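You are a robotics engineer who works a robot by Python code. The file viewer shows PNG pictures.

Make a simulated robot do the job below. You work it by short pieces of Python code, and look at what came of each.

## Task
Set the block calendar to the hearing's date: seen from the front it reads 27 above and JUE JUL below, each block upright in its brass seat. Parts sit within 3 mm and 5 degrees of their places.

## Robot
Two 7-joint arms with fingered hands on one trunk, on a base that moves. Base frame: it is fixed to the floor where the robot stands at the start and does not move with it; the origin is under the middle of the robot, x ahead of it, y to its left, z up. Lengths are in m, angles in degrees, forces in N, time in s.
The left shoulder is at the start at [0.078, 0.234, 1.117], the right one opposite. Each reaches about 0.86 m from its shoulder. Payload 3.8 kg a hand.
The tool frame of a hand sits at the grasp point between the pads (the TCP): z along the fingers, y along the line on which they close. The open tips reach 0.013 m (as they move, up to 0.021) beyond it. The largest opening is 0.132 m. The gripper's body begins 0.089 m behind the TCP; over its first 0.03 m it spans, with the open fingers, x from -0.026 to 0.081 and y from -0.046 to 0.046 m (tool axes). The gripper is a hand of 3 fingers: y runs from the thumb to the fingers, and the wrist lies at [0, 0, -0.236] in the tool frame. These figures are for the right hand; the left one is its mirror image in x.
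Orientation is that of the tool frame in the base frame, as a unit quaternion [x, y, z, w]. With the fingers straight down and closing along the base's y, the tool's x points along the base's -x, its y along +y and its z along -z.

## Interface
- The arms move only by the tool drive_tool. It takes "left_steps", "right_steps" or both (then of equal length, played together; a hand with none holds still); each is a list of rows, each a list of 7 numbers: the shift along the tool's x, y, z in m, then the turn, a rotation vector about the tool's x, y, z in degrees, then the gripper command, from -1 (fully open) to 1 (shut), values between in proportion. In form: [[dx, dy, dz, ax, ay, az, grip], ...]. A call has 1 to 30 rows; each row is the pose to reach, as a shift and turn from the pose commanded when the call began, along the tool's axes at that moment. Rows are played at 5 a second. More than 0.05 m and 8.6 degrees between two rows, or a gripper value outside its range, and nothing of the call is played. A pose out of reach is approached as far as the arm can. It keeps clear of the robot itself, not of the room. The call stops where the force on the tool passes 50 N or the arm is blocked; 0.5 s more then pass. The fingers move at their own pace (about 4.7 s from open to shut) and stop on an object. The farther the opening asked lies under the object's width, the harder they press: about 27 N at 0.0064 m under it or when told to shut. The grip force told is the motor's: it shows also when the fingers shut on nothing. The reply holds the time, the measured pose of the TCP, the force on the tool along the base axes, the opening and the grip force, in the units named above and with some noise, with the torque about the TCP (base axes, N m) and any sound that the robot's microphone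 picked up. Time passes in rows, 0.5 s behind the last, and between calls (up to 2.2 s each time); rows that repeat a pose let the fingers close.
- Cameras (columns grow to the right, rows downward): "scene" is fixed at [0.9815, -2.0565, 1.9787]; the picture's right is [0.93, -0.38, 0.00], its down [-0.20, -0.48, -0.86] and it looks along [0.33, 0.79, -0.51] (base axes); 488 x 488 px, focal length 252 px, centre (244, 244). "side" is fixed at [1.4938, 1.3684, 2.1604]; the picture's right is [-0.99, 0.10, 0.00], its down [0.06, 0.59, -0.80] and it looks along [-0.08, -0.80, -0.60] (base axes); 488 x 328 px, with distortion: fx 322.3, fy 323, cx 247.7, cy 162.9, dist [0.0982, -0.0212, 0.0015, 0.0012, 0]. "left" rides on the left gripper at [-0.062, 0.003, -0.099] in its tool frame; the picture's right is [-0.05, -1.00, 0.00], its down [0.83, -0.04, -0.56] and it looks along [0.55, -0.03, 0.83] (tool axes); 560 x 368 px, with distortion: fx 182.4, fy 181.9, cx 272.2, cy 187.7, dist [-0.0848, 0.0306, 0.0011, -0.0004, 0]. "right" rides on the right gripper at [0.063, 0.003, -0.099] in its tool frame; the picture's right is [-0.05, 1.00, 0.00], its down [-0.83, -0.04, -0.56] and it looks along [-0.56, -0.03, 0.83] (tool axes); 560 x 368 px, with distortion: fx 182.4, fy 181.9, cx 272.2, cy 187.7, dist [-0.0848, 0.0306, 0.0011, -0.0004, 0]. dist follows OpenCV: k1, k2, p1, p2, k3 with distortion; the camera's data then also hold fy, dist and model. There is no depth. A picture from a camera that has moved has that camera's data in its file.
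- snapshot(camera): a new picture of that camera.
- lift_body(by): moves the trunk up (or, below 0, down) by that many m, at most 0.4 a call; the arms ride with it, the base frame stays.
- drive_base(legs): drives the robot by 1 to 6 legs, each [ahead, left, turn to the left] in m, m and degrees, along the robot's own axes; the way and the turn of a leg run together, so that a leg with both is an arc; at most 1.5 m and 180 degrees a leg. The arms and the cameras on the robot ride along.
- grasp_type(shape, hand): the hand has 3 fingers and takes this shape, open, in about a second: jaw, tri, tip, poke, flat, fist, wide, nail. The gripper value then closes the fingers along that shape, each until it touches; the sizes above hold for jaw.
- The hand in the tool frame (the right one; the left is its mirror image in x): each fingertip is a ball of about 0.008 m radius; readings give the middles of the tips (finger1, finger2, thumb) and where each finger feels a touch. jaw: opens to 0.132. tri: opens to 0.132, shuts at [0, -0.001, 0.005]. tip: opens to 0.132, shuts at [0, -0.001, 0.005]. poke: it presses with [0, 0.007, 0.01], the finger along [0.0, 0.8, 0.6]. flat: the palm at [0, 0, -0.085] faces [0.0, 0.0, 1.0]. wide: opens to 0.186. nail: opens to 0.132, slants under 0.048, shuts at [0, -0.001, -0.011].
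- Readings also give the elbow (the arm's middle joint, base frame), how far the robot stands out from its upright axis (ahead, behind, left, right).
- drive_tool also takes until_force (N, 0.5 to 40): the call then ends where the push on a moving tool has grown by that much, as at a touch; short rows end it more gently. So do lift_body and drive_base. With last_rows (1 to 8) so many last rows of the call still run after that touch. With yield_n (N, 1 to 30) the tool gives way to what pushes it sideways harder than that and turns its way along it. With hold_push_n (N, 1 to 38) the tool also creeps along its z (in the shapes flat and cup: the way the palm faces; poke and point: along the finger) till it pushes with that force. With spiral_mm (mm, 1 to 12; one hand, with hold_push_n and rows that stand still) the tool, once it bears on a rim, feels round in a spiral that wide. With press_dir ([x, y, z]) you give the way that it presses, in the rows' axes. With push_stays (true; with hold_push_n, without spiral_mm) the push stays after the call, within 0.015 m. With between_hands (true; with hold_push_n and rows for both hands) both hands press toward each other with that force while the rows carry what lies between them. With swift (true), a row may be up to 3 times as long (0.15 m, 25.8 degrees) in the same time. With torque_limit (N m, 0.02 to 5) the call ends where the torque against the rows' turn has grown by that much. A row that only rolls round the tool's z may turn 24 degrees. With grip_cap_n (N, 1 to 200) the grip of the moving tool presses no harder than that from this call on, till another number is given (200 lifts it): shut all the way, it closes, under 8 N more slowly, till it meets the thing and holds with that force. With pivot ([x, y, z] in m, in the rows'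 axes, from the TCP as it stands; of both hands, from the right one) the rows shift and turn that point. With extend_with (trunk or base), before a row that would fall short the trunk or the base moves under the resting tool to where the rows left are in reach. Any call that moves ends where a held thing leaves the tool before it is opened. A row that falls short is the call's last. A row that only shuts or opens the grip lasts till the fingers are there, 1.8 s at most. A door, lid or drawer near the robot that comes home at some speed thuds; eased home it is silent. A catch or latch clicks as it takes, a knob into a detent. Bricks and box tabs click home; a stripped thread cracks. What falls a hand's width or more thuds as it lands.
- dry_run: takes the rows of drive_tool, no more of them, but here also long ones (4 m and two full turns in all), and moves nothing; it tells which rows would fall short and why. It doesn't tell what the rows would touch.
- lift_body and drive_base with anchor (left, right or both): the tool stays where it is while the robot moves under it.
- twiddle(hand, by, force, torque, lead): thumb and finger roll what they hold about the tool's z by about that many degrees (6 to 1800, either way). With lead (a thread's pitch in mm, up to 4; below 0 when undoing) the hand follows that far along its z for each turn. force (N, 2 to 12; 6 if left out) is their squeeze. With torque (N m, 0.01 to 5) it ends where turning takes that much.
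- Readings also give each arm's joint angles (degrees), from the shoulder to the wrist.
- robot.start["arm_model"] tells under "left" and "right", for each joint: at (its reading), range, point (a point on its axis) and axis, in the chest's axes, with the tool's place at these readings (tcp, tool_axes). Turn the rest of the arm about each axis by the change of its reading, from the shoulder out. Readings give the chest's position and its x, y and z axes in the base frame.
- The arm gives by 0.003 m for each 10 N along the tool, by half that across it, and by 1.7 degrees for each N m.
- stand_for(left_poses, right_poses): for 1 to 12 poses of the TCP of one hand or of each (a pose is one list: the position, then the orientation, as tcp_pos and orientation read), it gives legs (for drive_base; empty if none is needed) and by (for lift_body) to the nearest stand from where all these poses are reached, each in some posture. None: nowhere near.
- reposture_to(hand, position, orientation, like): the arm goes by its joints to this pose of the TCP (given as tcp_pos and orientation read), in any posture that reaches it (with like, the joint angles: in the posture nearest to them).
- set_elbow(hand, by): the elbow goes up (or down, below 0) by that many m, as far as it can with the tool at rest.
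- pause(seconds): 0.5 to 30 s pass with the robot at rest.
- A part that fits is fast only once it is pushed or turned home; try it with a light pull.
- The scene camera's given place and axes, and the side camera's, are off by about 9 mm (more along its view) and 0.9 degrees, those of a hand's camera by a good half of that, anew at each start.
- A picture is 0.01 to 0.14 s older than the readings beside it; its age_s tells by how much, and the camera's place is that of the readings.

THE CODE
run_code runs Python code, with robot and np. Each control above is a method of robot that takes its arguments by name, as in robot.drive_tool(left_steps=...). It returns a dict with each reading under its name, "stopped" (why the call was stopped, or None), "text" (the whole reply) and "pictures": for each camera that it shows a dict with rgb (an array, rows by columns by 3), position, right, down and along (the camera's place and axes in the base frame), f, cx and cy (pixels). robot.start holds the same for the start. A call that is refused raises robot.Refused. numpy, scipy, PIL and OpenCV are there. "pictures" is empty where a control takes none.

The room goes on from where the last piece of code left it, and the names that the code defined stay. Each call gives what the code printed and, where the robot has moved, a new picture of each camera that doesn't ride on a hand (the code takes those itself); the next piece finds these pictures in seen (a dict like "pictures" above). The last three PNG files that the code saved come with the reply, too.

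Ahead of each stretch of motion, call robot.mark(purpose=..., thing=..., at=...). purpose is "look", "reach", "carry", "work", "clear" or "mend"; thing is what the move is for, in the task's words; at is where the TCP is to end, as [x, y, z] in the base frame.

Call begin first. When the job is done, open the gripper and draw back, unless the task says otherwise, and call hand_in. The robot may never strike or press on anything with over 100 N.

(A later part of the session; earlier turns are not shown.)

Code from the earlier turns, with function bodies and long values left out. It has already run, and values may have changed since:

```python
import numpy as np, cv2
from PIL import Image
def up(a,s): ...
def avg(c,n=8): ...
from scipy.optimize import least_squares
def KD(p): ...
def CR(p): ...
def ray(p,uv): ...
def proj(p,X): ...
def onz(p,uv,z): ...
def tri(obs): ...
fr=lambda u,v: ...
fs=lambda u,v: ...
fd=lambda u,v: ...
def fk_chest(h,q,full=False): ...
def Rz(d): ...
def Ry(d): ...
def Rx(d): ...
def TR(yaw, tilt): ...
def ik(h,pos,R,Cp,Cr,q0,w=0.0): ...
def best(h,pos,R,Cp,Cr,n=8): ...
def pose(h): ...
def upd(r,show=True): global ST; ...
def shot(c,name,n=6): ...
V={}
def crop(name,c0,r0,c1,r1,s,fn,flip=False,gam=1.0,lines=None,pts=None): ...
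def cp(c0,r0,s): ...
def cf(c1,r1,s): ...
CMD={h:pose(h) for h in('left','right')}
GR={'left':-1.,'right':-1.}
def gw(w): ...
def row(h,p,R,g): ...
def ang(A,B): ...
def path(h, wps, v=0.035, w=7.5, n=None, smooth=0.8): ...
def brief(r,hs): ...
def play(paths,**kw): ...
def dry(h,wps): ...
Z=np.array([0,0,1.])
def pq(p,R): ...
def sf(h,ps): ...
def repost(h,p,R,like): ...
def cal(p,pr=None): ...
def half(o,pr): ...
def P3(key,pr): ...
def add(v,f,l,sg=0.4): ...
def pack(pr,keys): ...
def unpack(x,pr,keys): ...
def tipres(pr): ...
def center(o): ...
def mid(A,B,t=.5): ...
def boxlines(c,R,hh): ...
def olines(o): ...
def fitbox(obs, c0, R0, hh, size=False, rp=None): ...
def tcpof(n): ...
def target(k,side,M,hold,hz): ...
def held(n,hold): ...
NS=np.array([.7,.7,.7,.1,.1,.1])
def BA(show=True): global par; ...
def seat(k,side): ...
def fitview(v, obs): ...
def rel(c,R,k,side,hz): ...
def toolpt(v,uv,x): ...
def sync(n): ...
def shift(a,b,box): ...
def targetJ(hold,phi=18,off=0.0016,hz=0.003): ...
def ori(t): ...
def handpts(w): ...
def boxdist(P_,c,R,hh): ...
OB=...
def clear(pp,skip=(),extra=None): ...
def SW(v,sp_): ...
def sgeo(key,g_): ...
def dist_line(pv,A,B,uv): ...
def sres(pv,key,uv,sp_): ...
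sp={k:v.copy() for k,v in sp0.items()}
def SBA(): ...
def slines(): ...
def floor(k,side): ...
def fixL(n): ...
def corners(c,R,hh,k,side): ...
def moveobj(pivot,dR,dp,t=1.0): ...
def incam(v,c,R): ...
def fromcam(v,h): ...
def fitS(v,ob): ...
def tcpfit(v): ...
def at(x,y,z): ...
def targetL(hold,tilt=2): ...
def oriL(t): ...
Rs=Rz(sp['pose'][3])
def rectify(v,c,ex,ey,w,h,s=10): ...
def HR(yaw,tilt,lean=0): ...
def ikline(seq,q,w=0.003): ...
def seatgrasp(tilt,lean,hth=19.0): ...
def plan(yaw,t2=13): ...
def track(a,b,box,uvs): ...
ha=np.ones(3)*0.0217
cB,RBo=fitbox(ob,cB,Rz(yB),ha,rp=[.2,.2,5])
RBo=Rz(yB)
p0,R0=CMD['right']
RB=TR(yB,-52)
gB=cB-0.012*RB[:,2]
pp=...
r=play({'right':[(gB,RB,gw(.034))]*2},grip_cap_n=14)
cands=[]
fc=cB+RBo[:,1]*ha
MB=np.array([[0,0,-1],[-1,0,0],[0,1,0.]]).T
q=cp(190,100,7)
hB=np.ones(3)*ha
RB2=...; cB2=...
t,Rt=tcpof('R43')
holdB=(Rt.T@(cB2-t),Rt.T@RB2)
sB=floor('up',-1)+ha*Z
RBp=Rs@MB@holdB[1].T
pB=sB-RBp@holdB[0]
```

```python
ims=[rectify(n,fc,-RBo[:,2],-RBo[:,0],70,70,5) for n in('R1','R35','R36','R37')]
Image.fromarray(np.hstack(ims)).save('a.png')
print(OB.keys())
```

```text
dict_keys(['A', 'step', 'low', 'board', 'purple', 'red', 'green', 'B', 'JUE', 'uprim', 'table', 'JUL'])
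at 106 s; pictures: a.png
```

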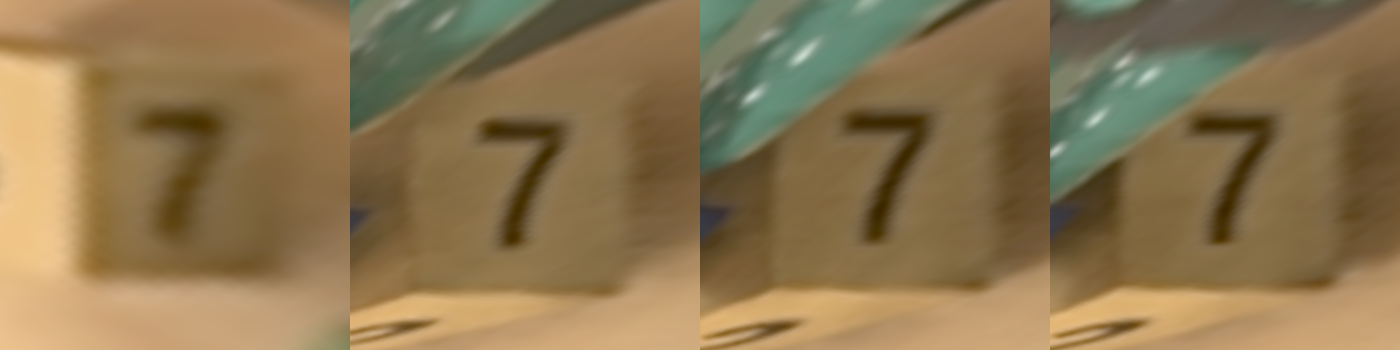

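```python
holdB=(np.array([0.0005,0.0002,0.0116]),holdB[1])
RBp=Rs@MB@holdB[1].T; pB=sB-RBp@holdB[0]
wps=[(gB+.05*Z,RB),([0.70,-0.15,0.92],mid(RB,RBp,.55)),(pB+.05*Z+[0,-.02,0],RBp),(pB+.012*Z,RBp)]
pp=path('right',wps,v=0.03,w=7.0)
import itertools
ex=np.array([list(holdB[0]+holdB[1]@(hB*np.array(s)))+[0] for s in itertools.product((-1,0,1),repeat=3)])
print(len(pp),clear(pp,skip=('B',),extra=ex))
sel=pp[::1][:30]
dry('right',[(x[0],x[1]) for x in sel])
for x in pp: print(x[0],round(ang(x[1],RBp),1))
```

```text
21 {'A': (np.float64(5.6), 20), 'step': (np.float64(12.0), 20), 'low': (np.float64(40.7), 20), 'board': (np.float64(6.4), 0), 'purple': (np.float64(80.3), 3), 'red': (np.float64(27.9), 6), 'green': (np.float64(17.2), 1), 'JUE': (np.float64(32.9), 20), 'uprim': (np.float64(8.5), 20), 'table': (np.float64(19.0), 0), 'JUL': (np.float64(31.7), 20)}
every row is in reach
right fingertips at the last pose, as now bent (base frame): [[0.619, 0.065, 0.889], [0.618, 0.084, 0.874], [0.674, 0.08, 0.883]]
[ 0.6567 -0.3848  0.8513] 107.1
[ 0.6571 -0.3826  0.8714] 106.5
[ 0.6592 -0.3713  0.89  ] 103.7
[ 0.6634 -0.3485  0.8977] 98.0
[ 0.6684 -0.3215  0.9012] 91.2
[ 0.6735 -0.294   0.9042] 84.3
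[ 0.6785 -0.2664  0.9072] 77.4
[ 0.6836 -0.2389  0.9102] 70.5
[ 0.6887 -0.2113  0.9133] 63.6
[ 0.6935 -0.1838  0.9162] 56.7
[ 0.6961 -0.156   0.9187] 49.9
[ 0.6934 -0.1278  0.9201] 43.2
[ 0.687  -0.0992  0.9207] 36.5
[ 0.6797 -0.0705  0.9211] 30.0
[ 0.6724 -0.0419  0.9215] 23.4
[ 0.6651 -0.0132  0.9219] 16.8
[0.6578 0.0153 0.9221] 10.3
[0.6513 0.0423 0.9195] 4.4
[0.6475 0.0639 0.9072] 1.0
[0.6466 0.0761 0.891 ] 0.1
[0.6464 0.0798 0.885 ] 0.0
at 106 s; pictures: scene, side
```

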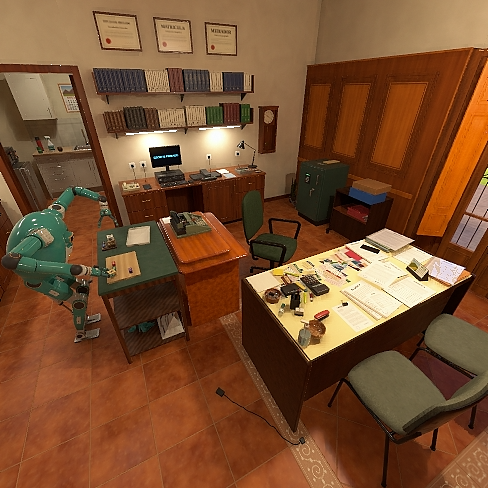

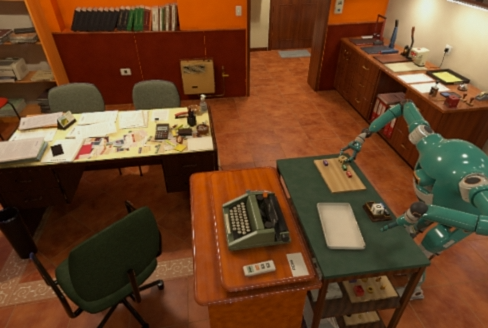

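```python
print(OB['A'], floor('up',1), floor('up',-1), sp['g'])
print('hand only',clear(pp,skip=[k for k in OB if k!='A']))
print('hand only at place',clear([(pB,RBp,gw(.041))],skip=['B']))
print('hand only at place open',clear([(pB,RBp,gw(.056))],skip=['B']))
for x in pp[-6:]:
    P=x[0]+ex[:,:3]@x[1].T
    print(round(boxdist(P,*OB['A']).min()*1000,1),round(boxdist(P,*OB['uprim']).min()*1000,1))
print(OB['uprim'])
```

```text
(array([0.6435, 0.1248, 0.865 ]), array([[ 0.9975, -0.07  ,  0.    ],
       [ 0.07  ,  0.9975,  0.    ],
       [ 0.    ,  0.    ,  1.    ]]), array([0.022, 0.022, 0.022])) [0.643  0.1243 0.8424] [0.6467 0.0723 0.8424] [13.0866 24.0675 60.0298 50.3166  3.0825  7.3116  2.2452 24.508 ]
hand only {'A': (np.float64(5.6), 20)}
hand only at place {'A': (np.float64(7.9), 0), 'step': (np.float64(10.2), 0), 'low': (np.float64(34.7), 0), 'board': (np.float64(170.6), 0), 'purple': (np.float64(436.0), 0), 'red': (np.float64(277.2), 0), 'green': (np.float64(351.4), 0), 'JUE': (np.float64(25.6), 0), 'uprim': (np.float64(6.9), 0), 'table': (np.float64(49.7), 0), 'JUL': (np.float64(21.9), 0)}
hand only at place open {'A': (np.float64(12.9), 0), 'step': (np.float64(11.7), 0), 'low': (np.float64(32.4), 0), 'board': (np.float64(170.6), 0), 'purple': (np.float64(434.9), 0), 'red': (np.float64(277.7), 0), 'green': (np.float64(351.9), 0), 'JUE': (np.float64(22.1), 0), 'uprim': (np.float64(9.7), 0), 'table': (np.float64(49.7), 0), 'JUL': (np.float64(17.4), 0)}
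94.2 60.0
68.6 47.7
44.3 42.9
24.4 30.5
12.6 14.5
8.9 8.5
(array([0.6448, 0.0983, 0.8319]), array([[ 0.9975, -0.071 ,  0.    ],
       [ 0.071 ,  0.9975,  0.    ],
       [ 0.    ,  0.    ,  1.    ]]), array([0.0257, 0.052 , 0.014 ]))
at 106 s; pictures: none, as the robot has not moved
```

```python
robot.mark(purpose='carry',thing='wooden day cube (7)',at=[float(x) for x in pB])
wps=[(gB+.05*Z,RB),([0.70,-0.15,0.92],mid(RB,RBp,.55)),(pB+.05*Z+[0,-.02,0],RBp),(pB+.012*Z+[0,-.0005,0],RBp)]
pp=path('right',wps,v=0.027,w=6.5)
r=play({'right':pp})
shot('right','R44'); shot('left','L44'); fixL('L44')
c,R=held('R44',holdB)
crop(cal('R44'),0,0,560,368,2,'a.png',gam=.7)
crop(cal('R44'),190,70,340,230,6,'b.png',gam=.7,lines=boxlines(c,R,hB)+slines(sp))
crop(cal('L44'),220,170,310,280,10,'c.png',gam=.7,lines=boxlines(c,R,hB))
```

```text
t 110.5 stopped None
right pos [0.6457 0.0785 0.8859] err mm [-0.7162 -0.8214  0.9459] rot err [ 0.02 -0.24  0.13]
   right_wrist_force: [-0.6, 0.1, -0.5]
   right_torque: [0.01, -0.02, -0.01]
   right_grip_width: 0.0411
   right_grip_force: 13.9
   right_shape: tip
   right_fingertips: [[0.0117, 0.0282, 0.0048], [-0.0129, 0.0276, 0.0053], [0.0, -0.0279, 0.0034]]
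   right_touch: [[0.0111, 0.0224, 0.0053], [-0.0115, 0.0218, 0.005], [0.0001, -0.0225, 0.0033]]
   right_joint angles: [134.0, 4.2, -105.5, 69.8, -67.5, 101.1, 80.3]
   right_elbow: [0.5771, -0.0435, 1.1892]
   right joints allow a turn about the tool's z of: [110.0, -250.0]
   robot x, y, heading: [0.2262, 0.0307, 0.0]
   chest position: [0.2585, 0.0317, 1.1069]
L3 L44 cc 0.961 shift px [0.6383 0.0355] deg 0.26750752
Traceback (most recent call last):
  File "code89", line 8, in <module>
    crop(cal('R44'),190,70,340,230,6,'b.png',gam=.7,lines=boxlines(c,R,hB)+slines(sp))
                                                                           ~~~~~~^^^^
TypeError: slines() takes 0 positional arguments but 1 was given
at 111 s; pictures: scene, side, a.png
```

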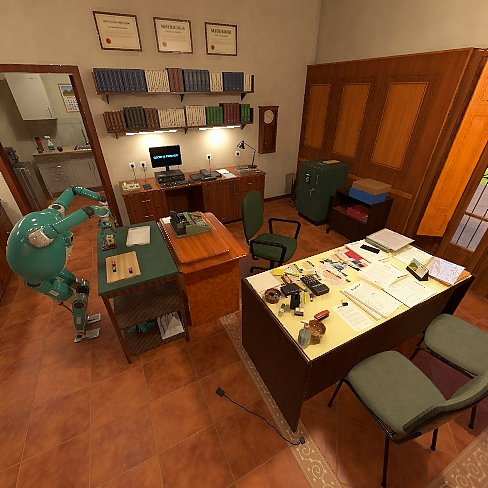

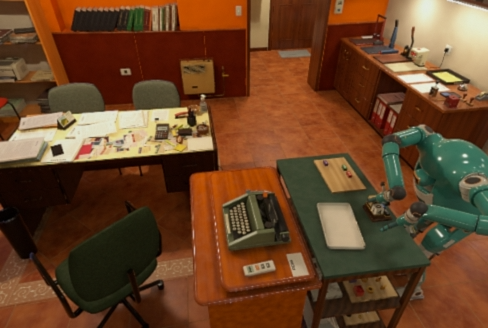

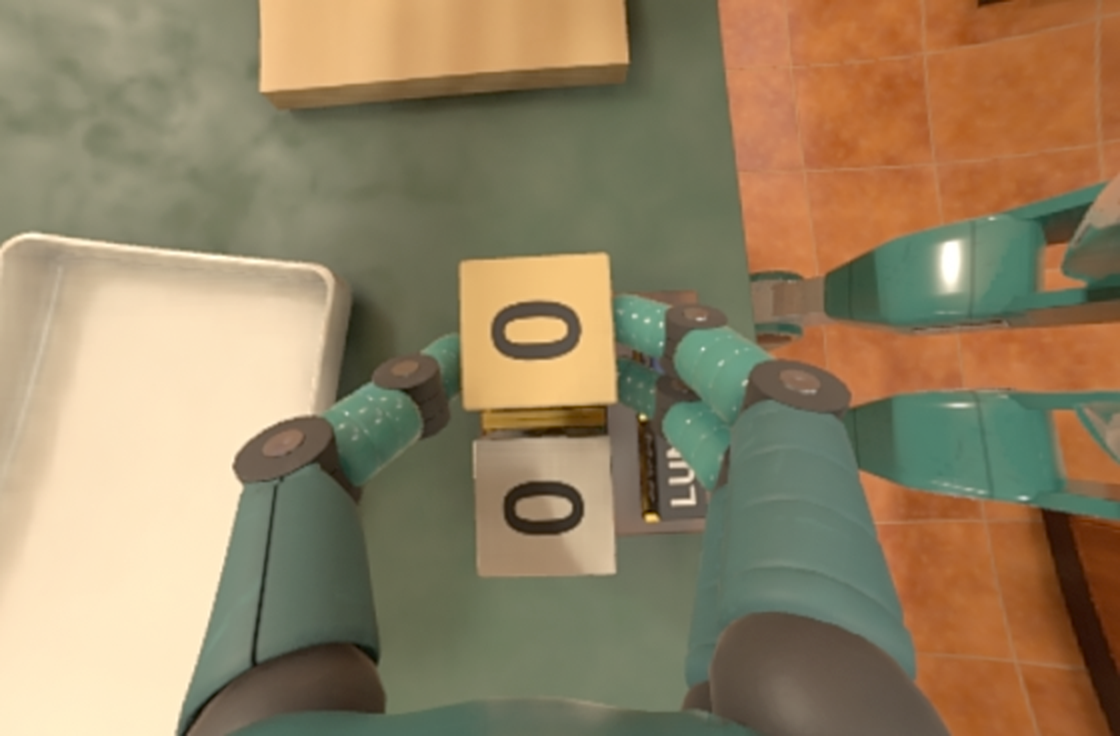

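```python
crop(cal('R44'),210,115,370,300,6,'a.png',gam=.7,lines=boxlines(c,R,hB)+slines()+boxlines(*OB['A']))
crop(cal('R44'),210,115,370,300,6,'b.png',gam=.7)
crop(cal('R44'),225,190,335,235,11,'c.png',gam=.6)
print(NS)
```

```text
[0.7 0.7 0.7 0.1 0.1 0.1]
at 111 s; pictures: a.png, b.png, c.png
```

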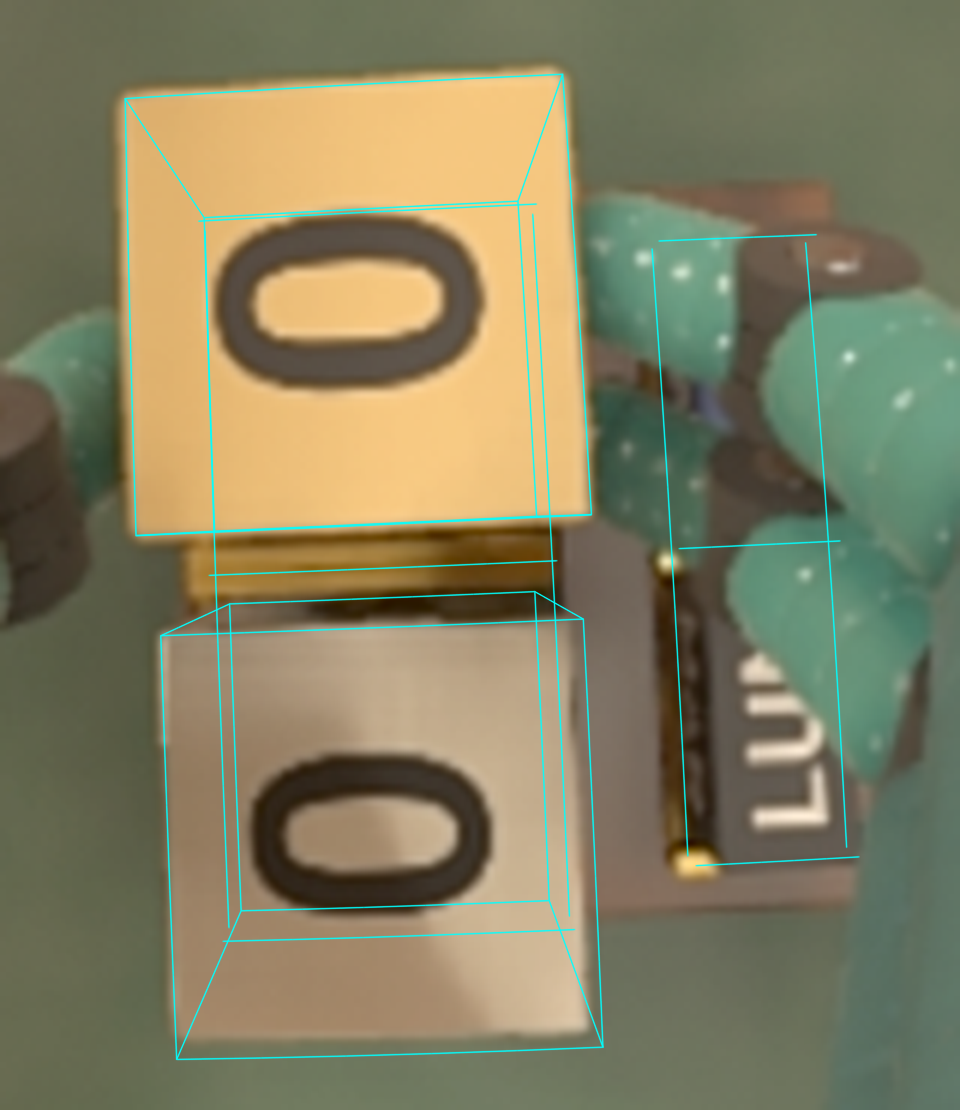

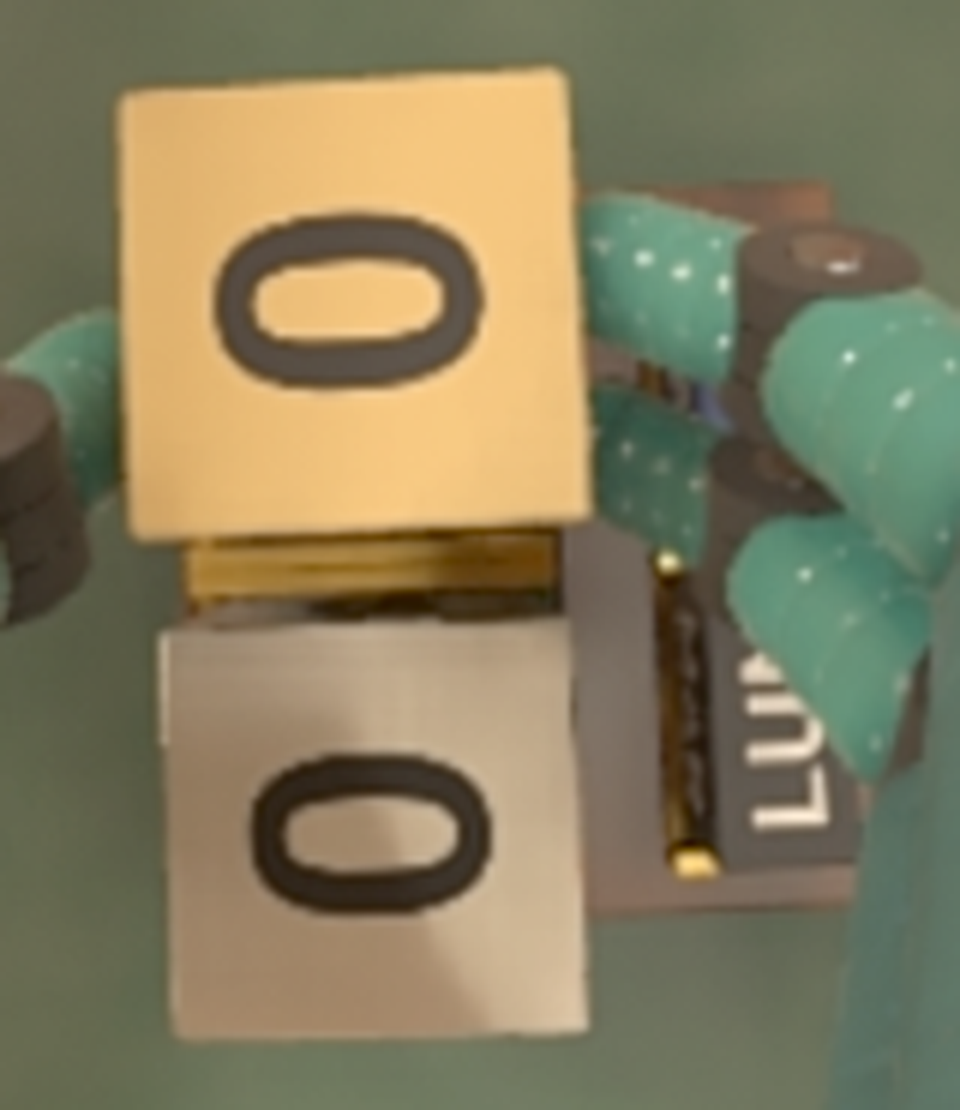

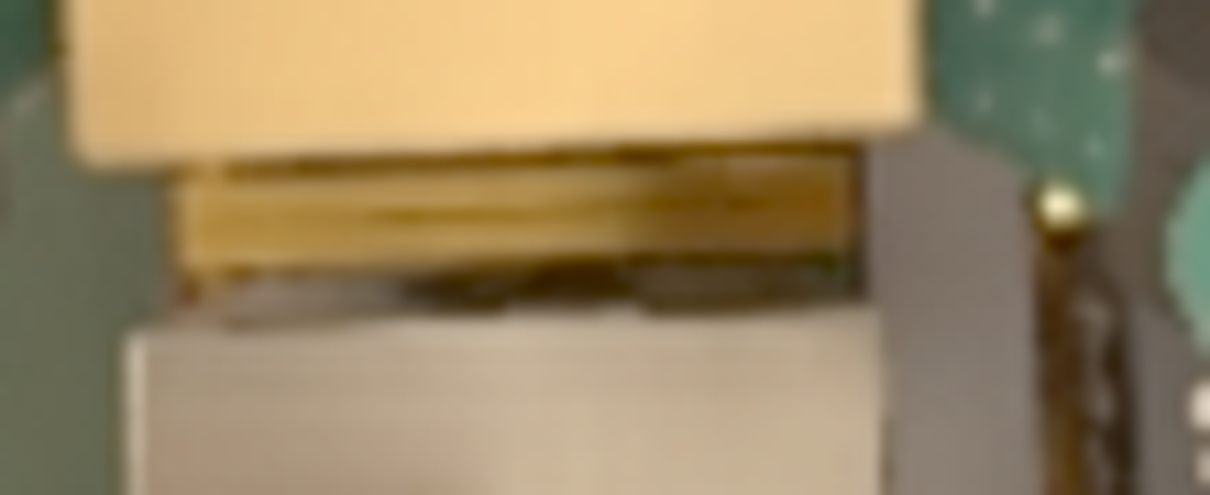

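```python
q=cp(210,115,6); q2=cp(225,190,11)
Rst=R@MB.T  # stand-aligned frame of held cube
c44,R44=fitbox([('R44',(1,-1,1),q(118,93)),('R44',(-1,-1,1),q(566,67)),('R44',(-1,1,1),q(594,519)),('R44',(1,1,1),q(130,543))],c,Rst,hB,rp=1.0)
print('kin'); corners(c,Rst,hB,'up',-1); print('fit'); corners(c44,R44,hB,'up',-1)
def bp(v,uv,z):
    f=lambda x:proj(cal(v),np.array([x[0],x[1],z]))[0]-uv
    x=least_squares(f,[0.64,0.1]).x; return np.array([x[0],x[1],z])
m=(floor('up',1)+floor('up',-1))/2
for nm,uv in [('rear a',q2(178,180)),('rear mid',q2(180,224)),('rear b',q2(182,272)),('front a',q2(848,155)),('front mid',q2(850,200)),('front b',q2(852,252))]:
    print(nm,(Rs.T@(bp('R44',uv,m[2]+.0073)-m)*1000).round(2))
for uv in [q(161,632),q(570,616),q(590,1032),q(175,1041)]:
    print('A',(Rs.T@(bp('R44',uv,m[2]+.0434)-m)*1000).round(2))
print('cam',Rs.T@(cal('R44')['position']-m)*1000)
g=V['R44']['rgb'].astype(float)
np.set_printoptions(linewidth=200)
print((g[206:213,236:246,0]).round().astype(int)); print((g[204:213,297:308,0]).round().astype(int))
print((g[200:220,[246,252,258,264,270,276,282,288,294,299],0]).round().astype(int))
crop(cal('L44'),220,170,310,280,10,'c.png',gam=.7,lines=boxlines(c,R,hB))
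crop(cal('L44'),220,170,310,280,10,'b.png',gam=.7)
```

```text
shift mm [0.0278 0.3242 2.4787] turn [-0.428   0.0404  0.0757] res [-0.12  0.08 -0.06  0.11  0.23  0.08 -0.06 -0.26 -0.17  0.02  0.03]
kin
    (1, 1, -1) [22.31 19.98 11.65]
    (1, -1, -1) [ 22.44 -23.42  11.67]
    (-1, 1, -1) [-21.09  19.85  11.47]
    (-1, -1, -1) [-20.96 -23.55  11.49]
    turn [-0.23 -0.03  0.18] (pitch,roll,yaw)
fit
    (1, 1, -1) [22.3  20.17 13.94]
    (1, -1, -1) [ 22.49 -23.23  14.28]
    (-1, 1, -1) [-21.1   19.98  13.82]
    (-1, -1, -1) [-20.91 -23.42  14.16]
    turn [-0.16 -0.45  0.25] (pitch,roll,yaw)
rear a [27.02 -3.89  7.3 ]
rear mid [26.97 -0.55  7.3 ]
rear b [26.94  3.08  7.3 ]
front a [-23.64  -3.62   7.3 ]
front mid [-23.61  -0.24   7.3 ]
front b [-23.56   3.65   7.3 ]
A [22.7   4.25 43.4 ]
A [-20.35   4.3   43.4 ]
A [-20.41  47.51  43.4 ]
A [22.87 47.16 43.4 ]
cam [ -4.0301  -6.4305 158.9   ]
[[ 56  56  56  58  72  98 124 135 136 123]
 [ 53  53  53  59  82 116 145 150 147 143]
 [ 53  52  54  59  80 115 146 148 146 144]
 [ 53  52  53  58  76 112 144 145 142 138]
 [ 53  52  53  58  78 110 138 140 138 136]
 [ 52  51  53  58  76 108 138 142 141 140]
 [ 51  51  52  57  72 106 142 147 146 144]]
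[[75 71 66 63 59 44 47 74 76 76 76]
 [76 74 72 71 66 48 47 74 76 76 77]
 [71 72 72 70 67 47 47 74 76 76 76]
 [70 71 70 70 67 48 47 75 76 76 76]
 [70 72 71 72 69 50 47 73 75 75 76]
 [72 72 72 71 68 52 49 69 74 75 75]
 [71 70 69 69 66 52 48 67 72 74 75]
 [66 63 63 63 60 44 44 66 72 73 75]
 [54 50 47 48 46 35 39 66 71 74 75]]
[[216 223 226 236 244 246 239 230 219 206]
 [214 222 224 232 237 232 219 209 188 156]
 [209 212 208 213 204 185 161 152 128  93]
 [187 175 169 166 137 103  70  71  64  47]
 [130  90  88  86  75  64  47  72  86  66]
 [ 94  68  78  88  94  98  78  73  84  72]
 [110 105 113 124 127 124  93  67  72  72]
 [141 137 139 142 138 127  90  62  68  70]
 [144 138 138 140 133 116  80  59  64  71]
 [136 130 120 112 114 109  83  64  68  72]
 [135 131 122 122 126 120  87  66  69  69]
 [140 135 131 138 138 127  88  66  67  63]
 [144 137 129 132 125 108  74  58  58  47]
 [137 125 112 103  80  56  38  33  36  25]
 [ 90  84  78  62  46  26  30  35  31  25]
 [ 78  74  64  31  31  20  28  38  31  30]
 [ 87  81  64  22  26  23  27  37  30  33]
 [ 91  82  63  32  28  39  47  35  37  48]
 [ 88  80  68  58  64  81  94  56  71  90]
 [ 78  89 105 128 135 137 136 119 126 125]]
at 111 s; pictures: c.png, b.png
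```

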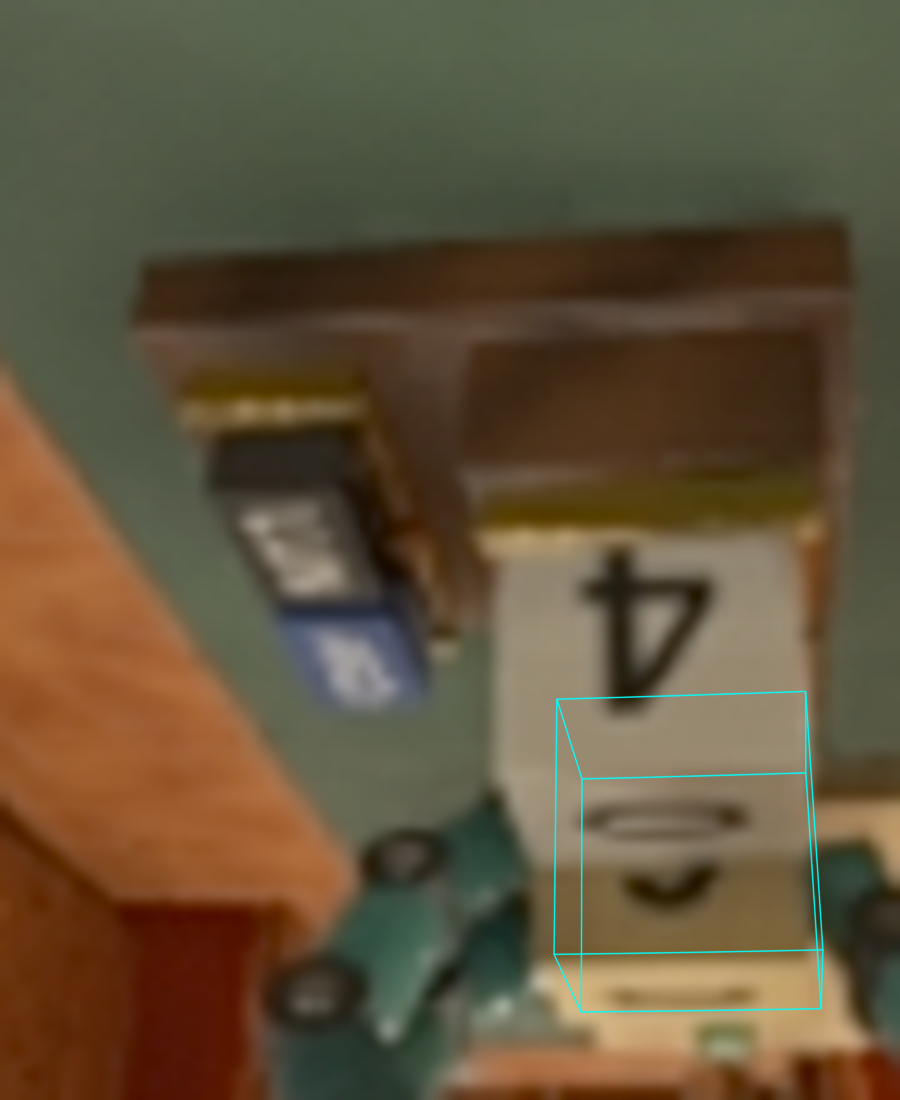

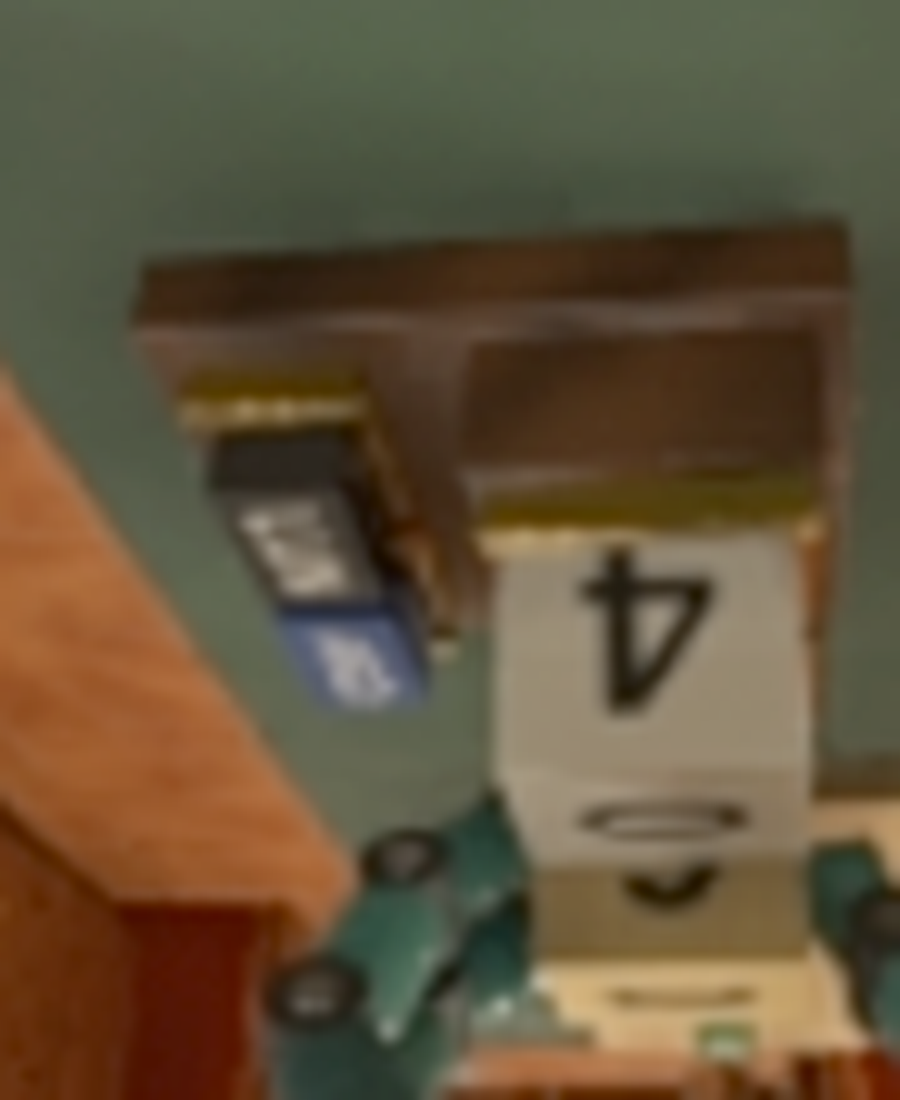

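```python
print(CMD['right'][0],pose('right')[0],tcpof('R44')[0])
old=CMD['right']
sync('R44')
dR=Rs@Rx(0.15)@Ry(0.15)@Rz(-0.4)@Rs.T
dp=Rs@np.array([0.0007,0.00135,-0.004])
pp=[moveobj(c44,dR,dp*t_,t_) for t_ in(.5,1,1)]
r=play({'right':pp},until_force=3)
shot('right','R45'); shot('left','L45'); fixL('L45')
c,R=held('R45',holdB)
crop(cal('R45'),210,115,370,300,6,'b.png',gam=.7)
crop(cal('R45'),225,190,335,235,11,'c.png',gam=.6)
corners(c,R@MB.T,hB,'up',-1)
```

```text
[0.6464 0.0793 0.885 ] [0.6457 0.0785 0.8859] [0.6471 0.0781 0.8845]
t 111.4 stopped None
right pos [0.6475 0.0801 0.8823] err mm [0.4426 0.417  1.0684] rot err [ 0.4   0.33 -0.22]
   right_wrist_force: [0.0, 0.0, -0.7]
   right_torque: [0.0, 0.01, 0.0]
   right_grip_width: 0.0411
   right_grip_force: 13.8
   right_shape: tip
   right_fingertips: [[0.0117, 0.0282, 0.0048], [-0.0129, 0.0276, 0.0053], [0.0, -0.0279, 0.0034]]
   right_touch: [[0.0115, 0.0221, 0.0044], [-0.0122, 0.0223, 0.0055], [0.0005, -0.0226, 0.0027]]
   right_joint angles: [133.4, 3.9, -105.5, 68.7, -67.4, 101.1, 80.0]
   right_elbow: [0.579, -0.0445, 1.1856]
   right joints allow a turn about the tool's z of: [110.0, -250.0]
   robot x, y, heading: [0.2262, 0.0307, 0.0]
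   chest position: [0.2584, 0.0316, 1.1069]
L3 L45 cc 0.966 shift px [0.642  0.0367] deg 0.24725379
    (1, 1, -1) [22.29 21.77  8.23]
    (1, -1, -1) [ 22.06 -21.63   8.  ]
    (-1, 1, -1) [-21.11  22.     8.29]
    (-1, -1, -1) [-21.34 -21.4    8.06]
    turn [ 0.09  0.3  -0.3 ] (pitch,roll,yaw)
at 111 s; pictures: scene, side, b.png, c.png
```

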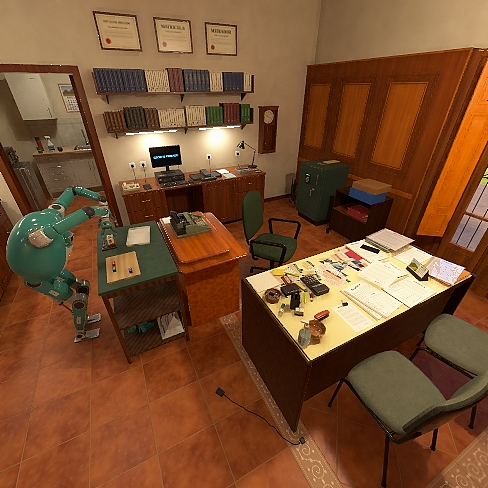

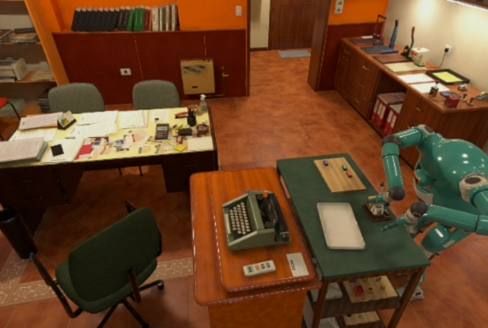

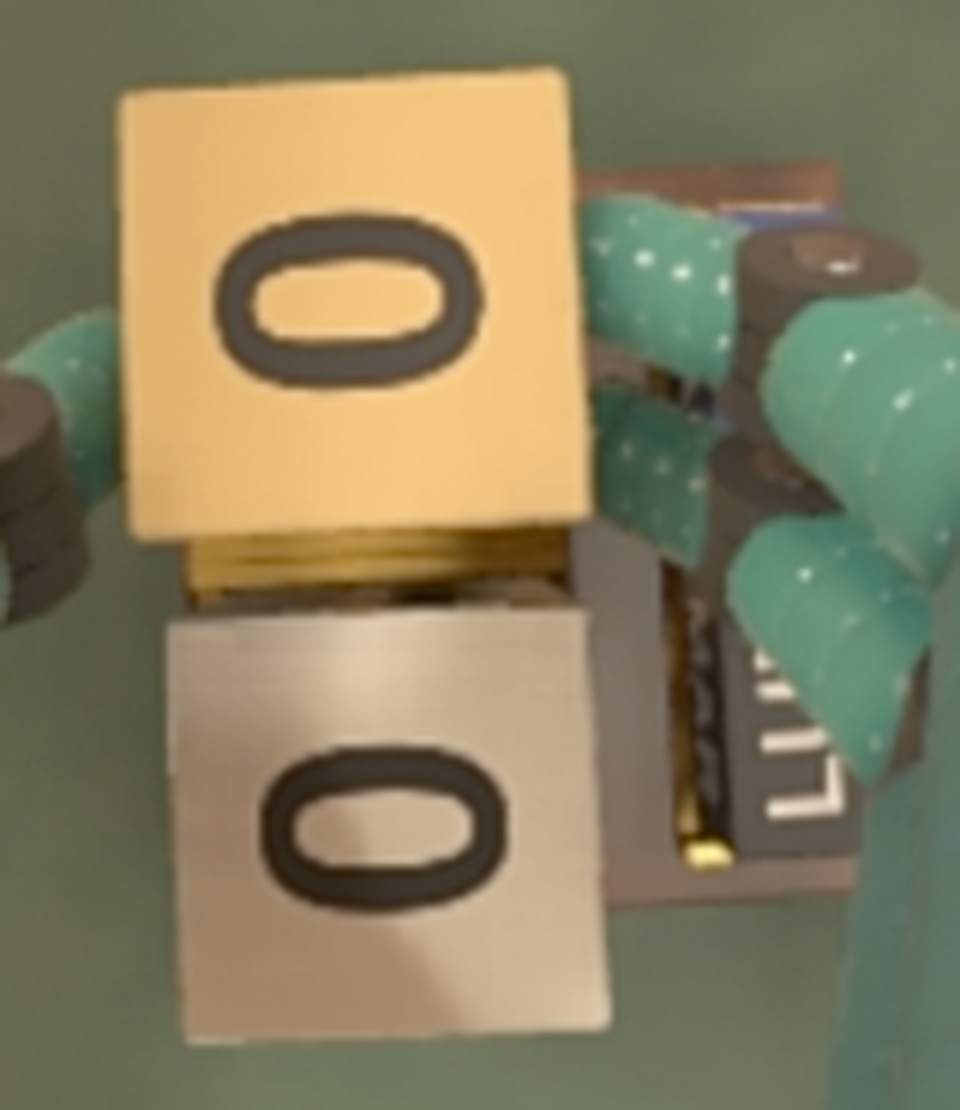

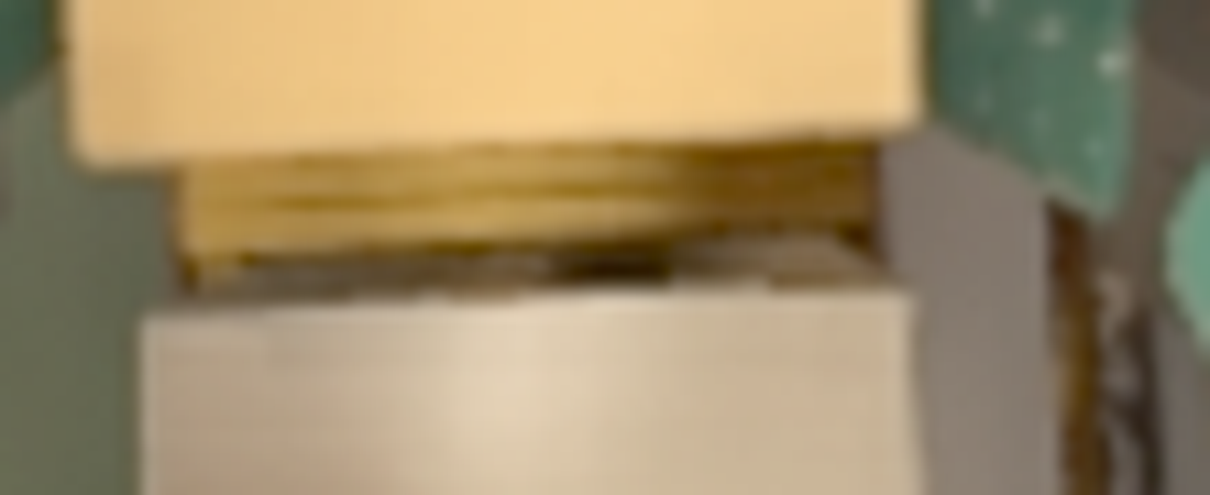

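```python
Rst=R@MB.T
c45,R45=fitbox([('R45',(1,-1,1),q(118,93)),('R45',(-1,-1,1),q(566,67)),('R45',(-1,1,1),q(594,519)),('R45',(1,1,1),q(130,543))],c,Rst,hB,rp=1.0)
corners(c45,R45,hB,'up',-1)
for nm,uv in [('rear mid',q2(186,205)),('rear b',q2(188,257)),('front mid',q2(868,178)),('front b',q2(869,230))]:
    print(nm,(Rs.T@(bp('R45',uv,m[2]+.0073)-m)*1000).round(2))
for uv in [q(168,624),q(587,606),q(611,1028),q(184,1043)]:
    print('A',(Rs.T@(bp('R45',uv,m[2]+.0434)-m)*1000).round(2))
print('cam',Rs.T@(cal('R45')['position']-m)*1000)
crop(cal('L45'),260,230,310,280,18,'b.png',gam=.7)
print(CMD['right'][0],pose('right')[0],tcpof('R45')[0])
```

```text
shift mm [0.0451 0.3107 2.4802] turn [-0.4272  0.0436  0.0784] res [-0.12  0.08 -0.06  0.11  0.23  0.08 -0.06 -0.26 -0.17  0.02  0.03]
    (1, 1, -1) [22.3  21.94 10.52]
    (1, -1, -1) [ 22.13 -21.46  10.61]
    (-1, 1, -1) [-21.1   22.11  10.64]
    (-1, -1, -1) [-21.27 -21.28  10.73]
    turn [ 0.16 -0.12 -0.22] (pitch,roll,yaw)
rear mid [25.79 -0.31  7.3 ]
rear b [25.81  3.54  7.3 ]
front mid [-24.6    0.26   7.3 ]
front b [-24.44   4.07   7.3 ]
A [21.43  4.74 43.4 ]
A [-21.43   5.02  43.4 ]
A [-21.52  47.81  43.4 ]
A [21.85 47.52 43.4 ]
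cam [ -3.2314  -5.2713 155.6184]
[0.6471 0.0797 0.8812] [0.6475 0.0801 0.8823] [0.647  0.0799 0.8811]
at 111 s; pictures: b.png
```

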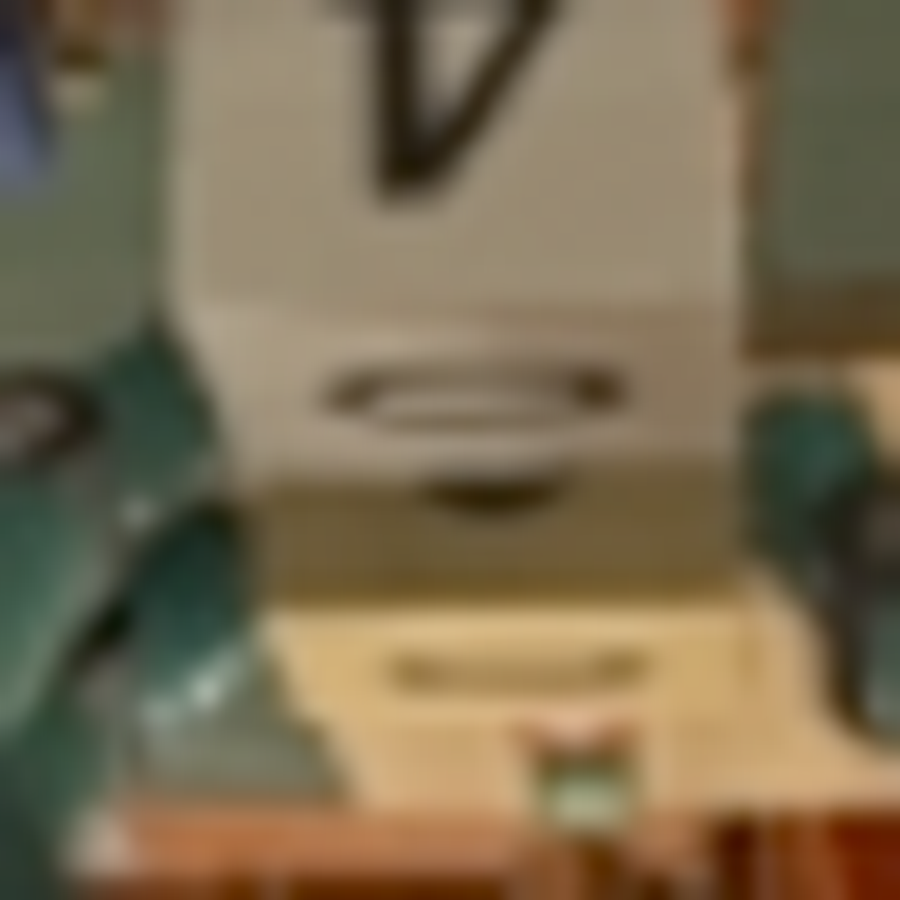

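```python
dR=Rs@Rz(-0.25)@Rs.T
pp=[moveobj(c45,dR,Rs@np.array([-0.0001*min(1,i/1.5),-0.0005*min(1,i/1.5),-z_*1e-3]),min(1,i/1.5)) for i,z_ in zip(range(1,20),[1,3,5,7,8.5,9.7,10.8,11.8])]
r=play({'right':pp},until_force=3)
shot('right','R46'); shot('left','L46'); fixL('L46')
c,R=held('R46',holdB)
crop(cal('R46'),210,115,370,300,6,'b.png',gam=.7)
crop(cal('L46'),260,230,310,280,18,'c.png',gam=.7)
corners(c,R@MB.T,hB,'up',-1)
```

```text
t 113.3 stopped None
right pos [0.6468 0.081  0.8707] err mm [-0.2237  1.822   1.2684] rot err [0.4  0.18 0.09]
   right_wrist_force: [0.2, -0.1, 2.2]
   right_torque: [-0.01, -0.03, -0.03]
   right_grip_width: 0.041
   right_grip_force: 13.4
   right_shape: tip
   right_fingertips: [[0.0117, 0.0282, 0.0048], [-0.0129, 0.0276, 0.0053], [0.0, -0.0279, 0.0034]]
   right_touch: [[0.0121, 0.0221, 0.0051], [-0.012, 0.022, 0.005], [-0.0002, -0.0225, 0.003]]
   right_joint angles: [132.4, 3.2, -106.1, 68.3, -68.0, 100.4, 80.3]
   right_elbow: [0.5782, -0.0427, 1.1774]
   right joints allow a turn about the tool's z of: [110.0, -250.0]
   robot x, y, heading: [0.2262, 0.0307, 0.0]
   chest position: [0.258, 0.0302, 1.1057]
L3 L46 cc 0.945 shift px [0.4335 0.1101] deg 0.032682166
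    (1, 1, -1) [21.43 22.1  -3.1 ]
    (1, -1, -1) [ 21.24 -21.3   -3.4 ]
    (-1, 1, -1) [-21.97  22.29  -2.98]
    (-1, -1, -1) [-22.16 -21.11  -3.28]
    turn [ 0.15  0.4  -0.25] (pitch,roll,yaw)
at 113 s; pictures: scene, side, b.png, c.png
```

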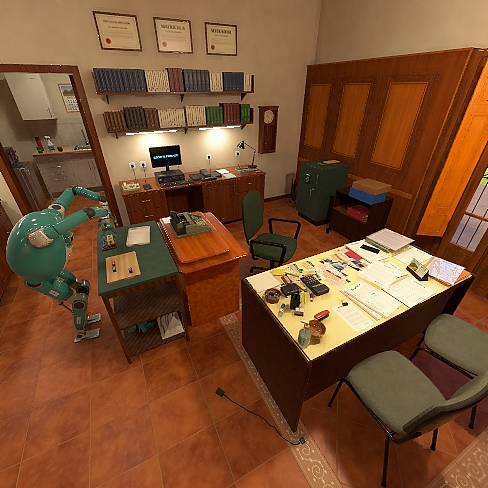

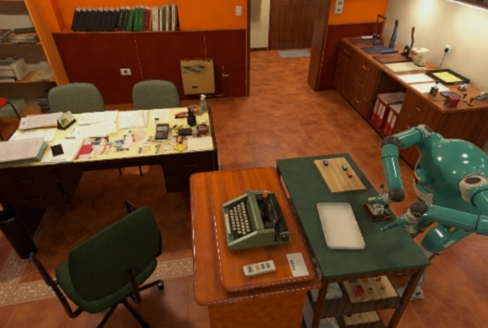

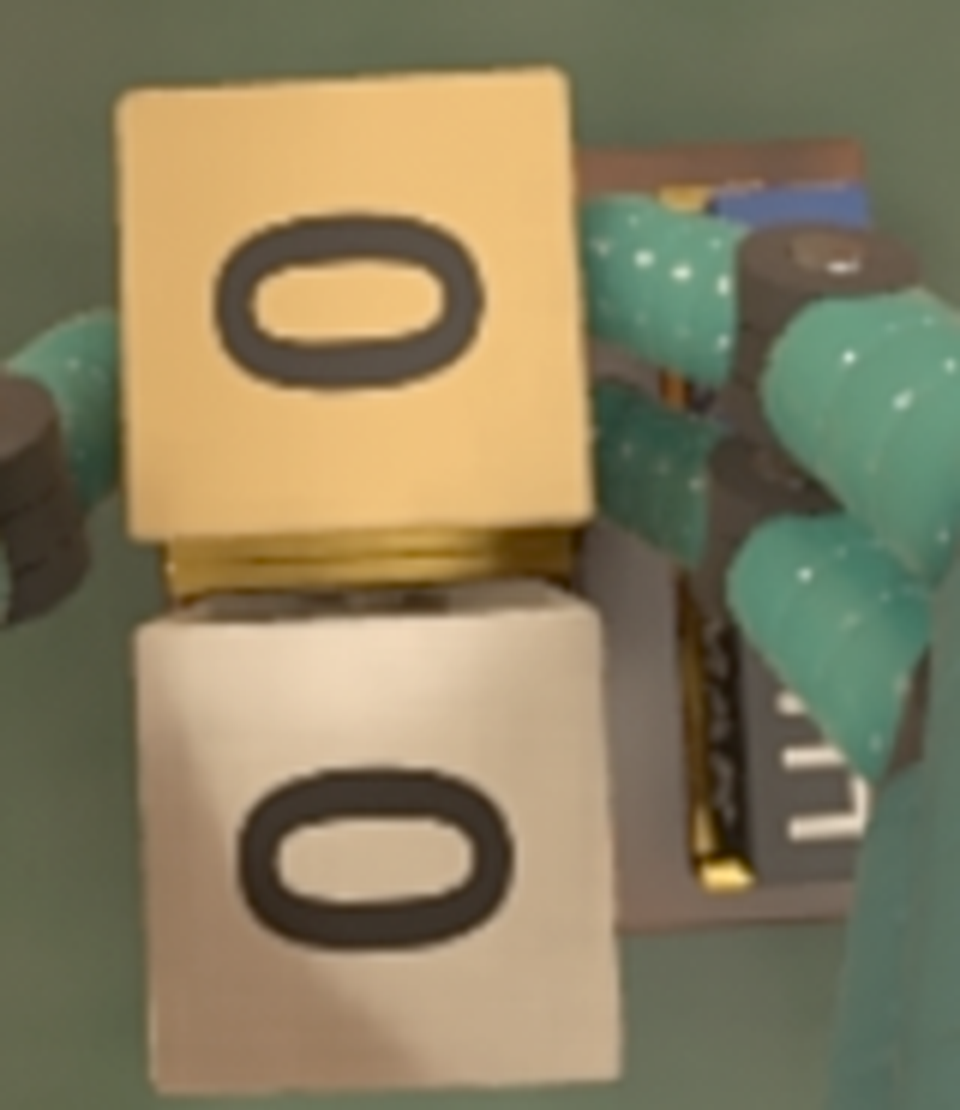

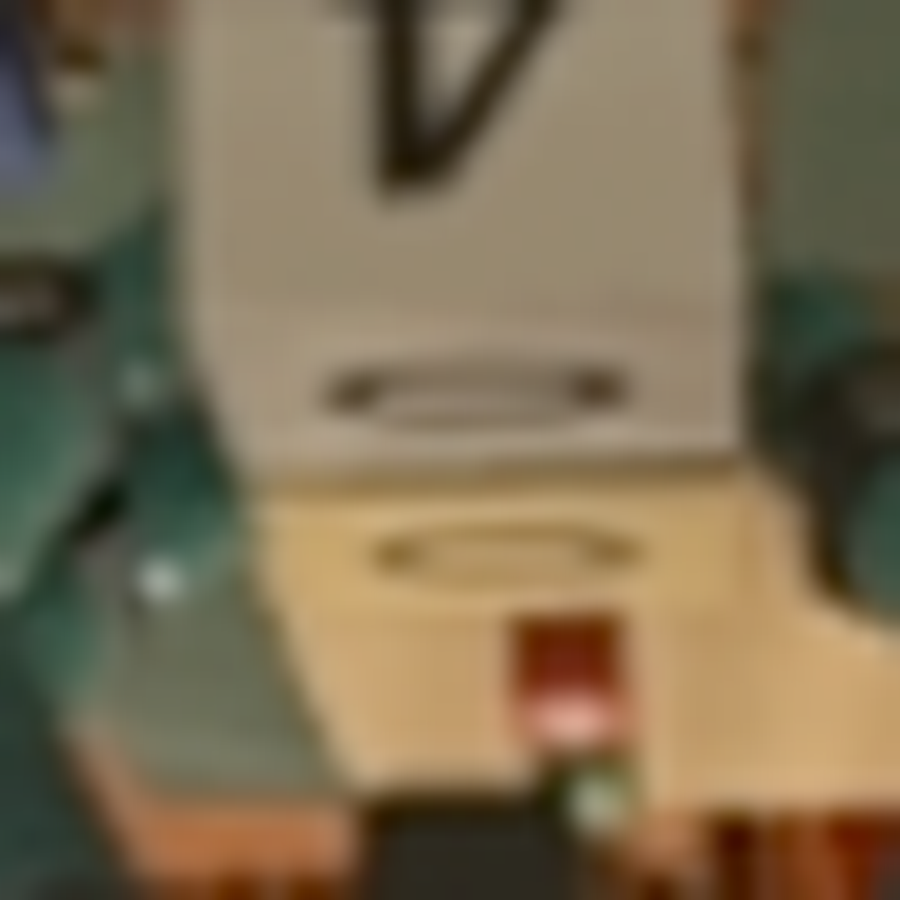

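```python
p0,R0=CMD['right']
pE=np.array([0.50,0.02,0.92]); RE=TR(40,-33)
gsave=GR['right']; GR['right']=gw(.062)
wps=[(p0+.06*Z,R0,gw(.075)),([0.58,0.05,0.955],mid(R0,RE,.45),gw(.10)),(pE,RE,-1)]
ppE=path('right',wps,v=0.027,w=7.0)
GR['right']=gsave
OB['B']=(sB,Rs,hB)
print(len(ppE),clear(ppE)); print(clear([(p0,R0,gw(.062))]))
print('if fingers lag',clear([(a,b,gw(.06)) for a,b,_ in ppE]))
dry('right',[(x[0],x[1]) for x in ppE])
```

```text
17 {'A': (np.float64(15.3), 0), 'step': (np.float64(15.6), 0), 'low': (np.float64(34.7), 0), 'board': (np.float64(124.6), 16), 'purple': (np.float64(380.8), 16), 'red': (np.float64(209.5), 16), 'green': (np.float64(272.5), 16), 'B': (np.float64(8.2), 0), 'JUE': (np.float64(23.3), 0), 'uprim': (np.float64(13.9), 0), 'table': (np.float64(52.7), 0), 'JUL': (np.float64(18.6), 0)}
{'A': (np.float64(14.7), 0), 'step': (np.float64(9.5), 0), 'low': (np.float64(28.4), 0), 'board': (np.float64(169.1), 0), 'purple': (np.float64(433.2), 0), 'red': (np.float64(277.1), 0), 'green': (np.float64(351.3), 0), 'B': (np.float64(7.4), 0), 'JUE': (np.float64(18.7), 0), 'uprim': (np.float64(8.4), 0), 'table': (np.float64(46.1), 0), 'JUL': (np.float64(13.1), 0)}
if fingers lag {'A': (np.float64(14.1), 0), 'step': (np.float64(14.9), 0), 'low': (np.float64(35.0), 0), 'board': (np.float64(150.7), 16), 'purple': (np.float64(411.8), 15), 'red': (np.float64(242.2), 16), 'green': (np.float64(301.9), 16), 'B': (np.float64(6.5), 0), 'JUE': (np.float64(23.9), 0), 'uprim': (np.float64(12.9), 0), 'table': (np.float64(52.7), 0), 'JUL': (np.float64(19.3), 0)}
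right hand would fall short: row 14, 15, 16, 17 (row 14: joint 4, 7 at its end (1 is at the shoulder); short by 0.008 m and 4.0 degrees; the last pose is in reach with the trunk moved by -0.2 m; with extend_with the robot looks for a place from which the rows are in reach)
right fingertips at the last pose, as now bent (base frame): [[0.476, 0.038, 0.91], [0.492, 0.051, 0.923], [0.519, 0.001, 0.918]]
at 113 s; pictures: scene, side
```

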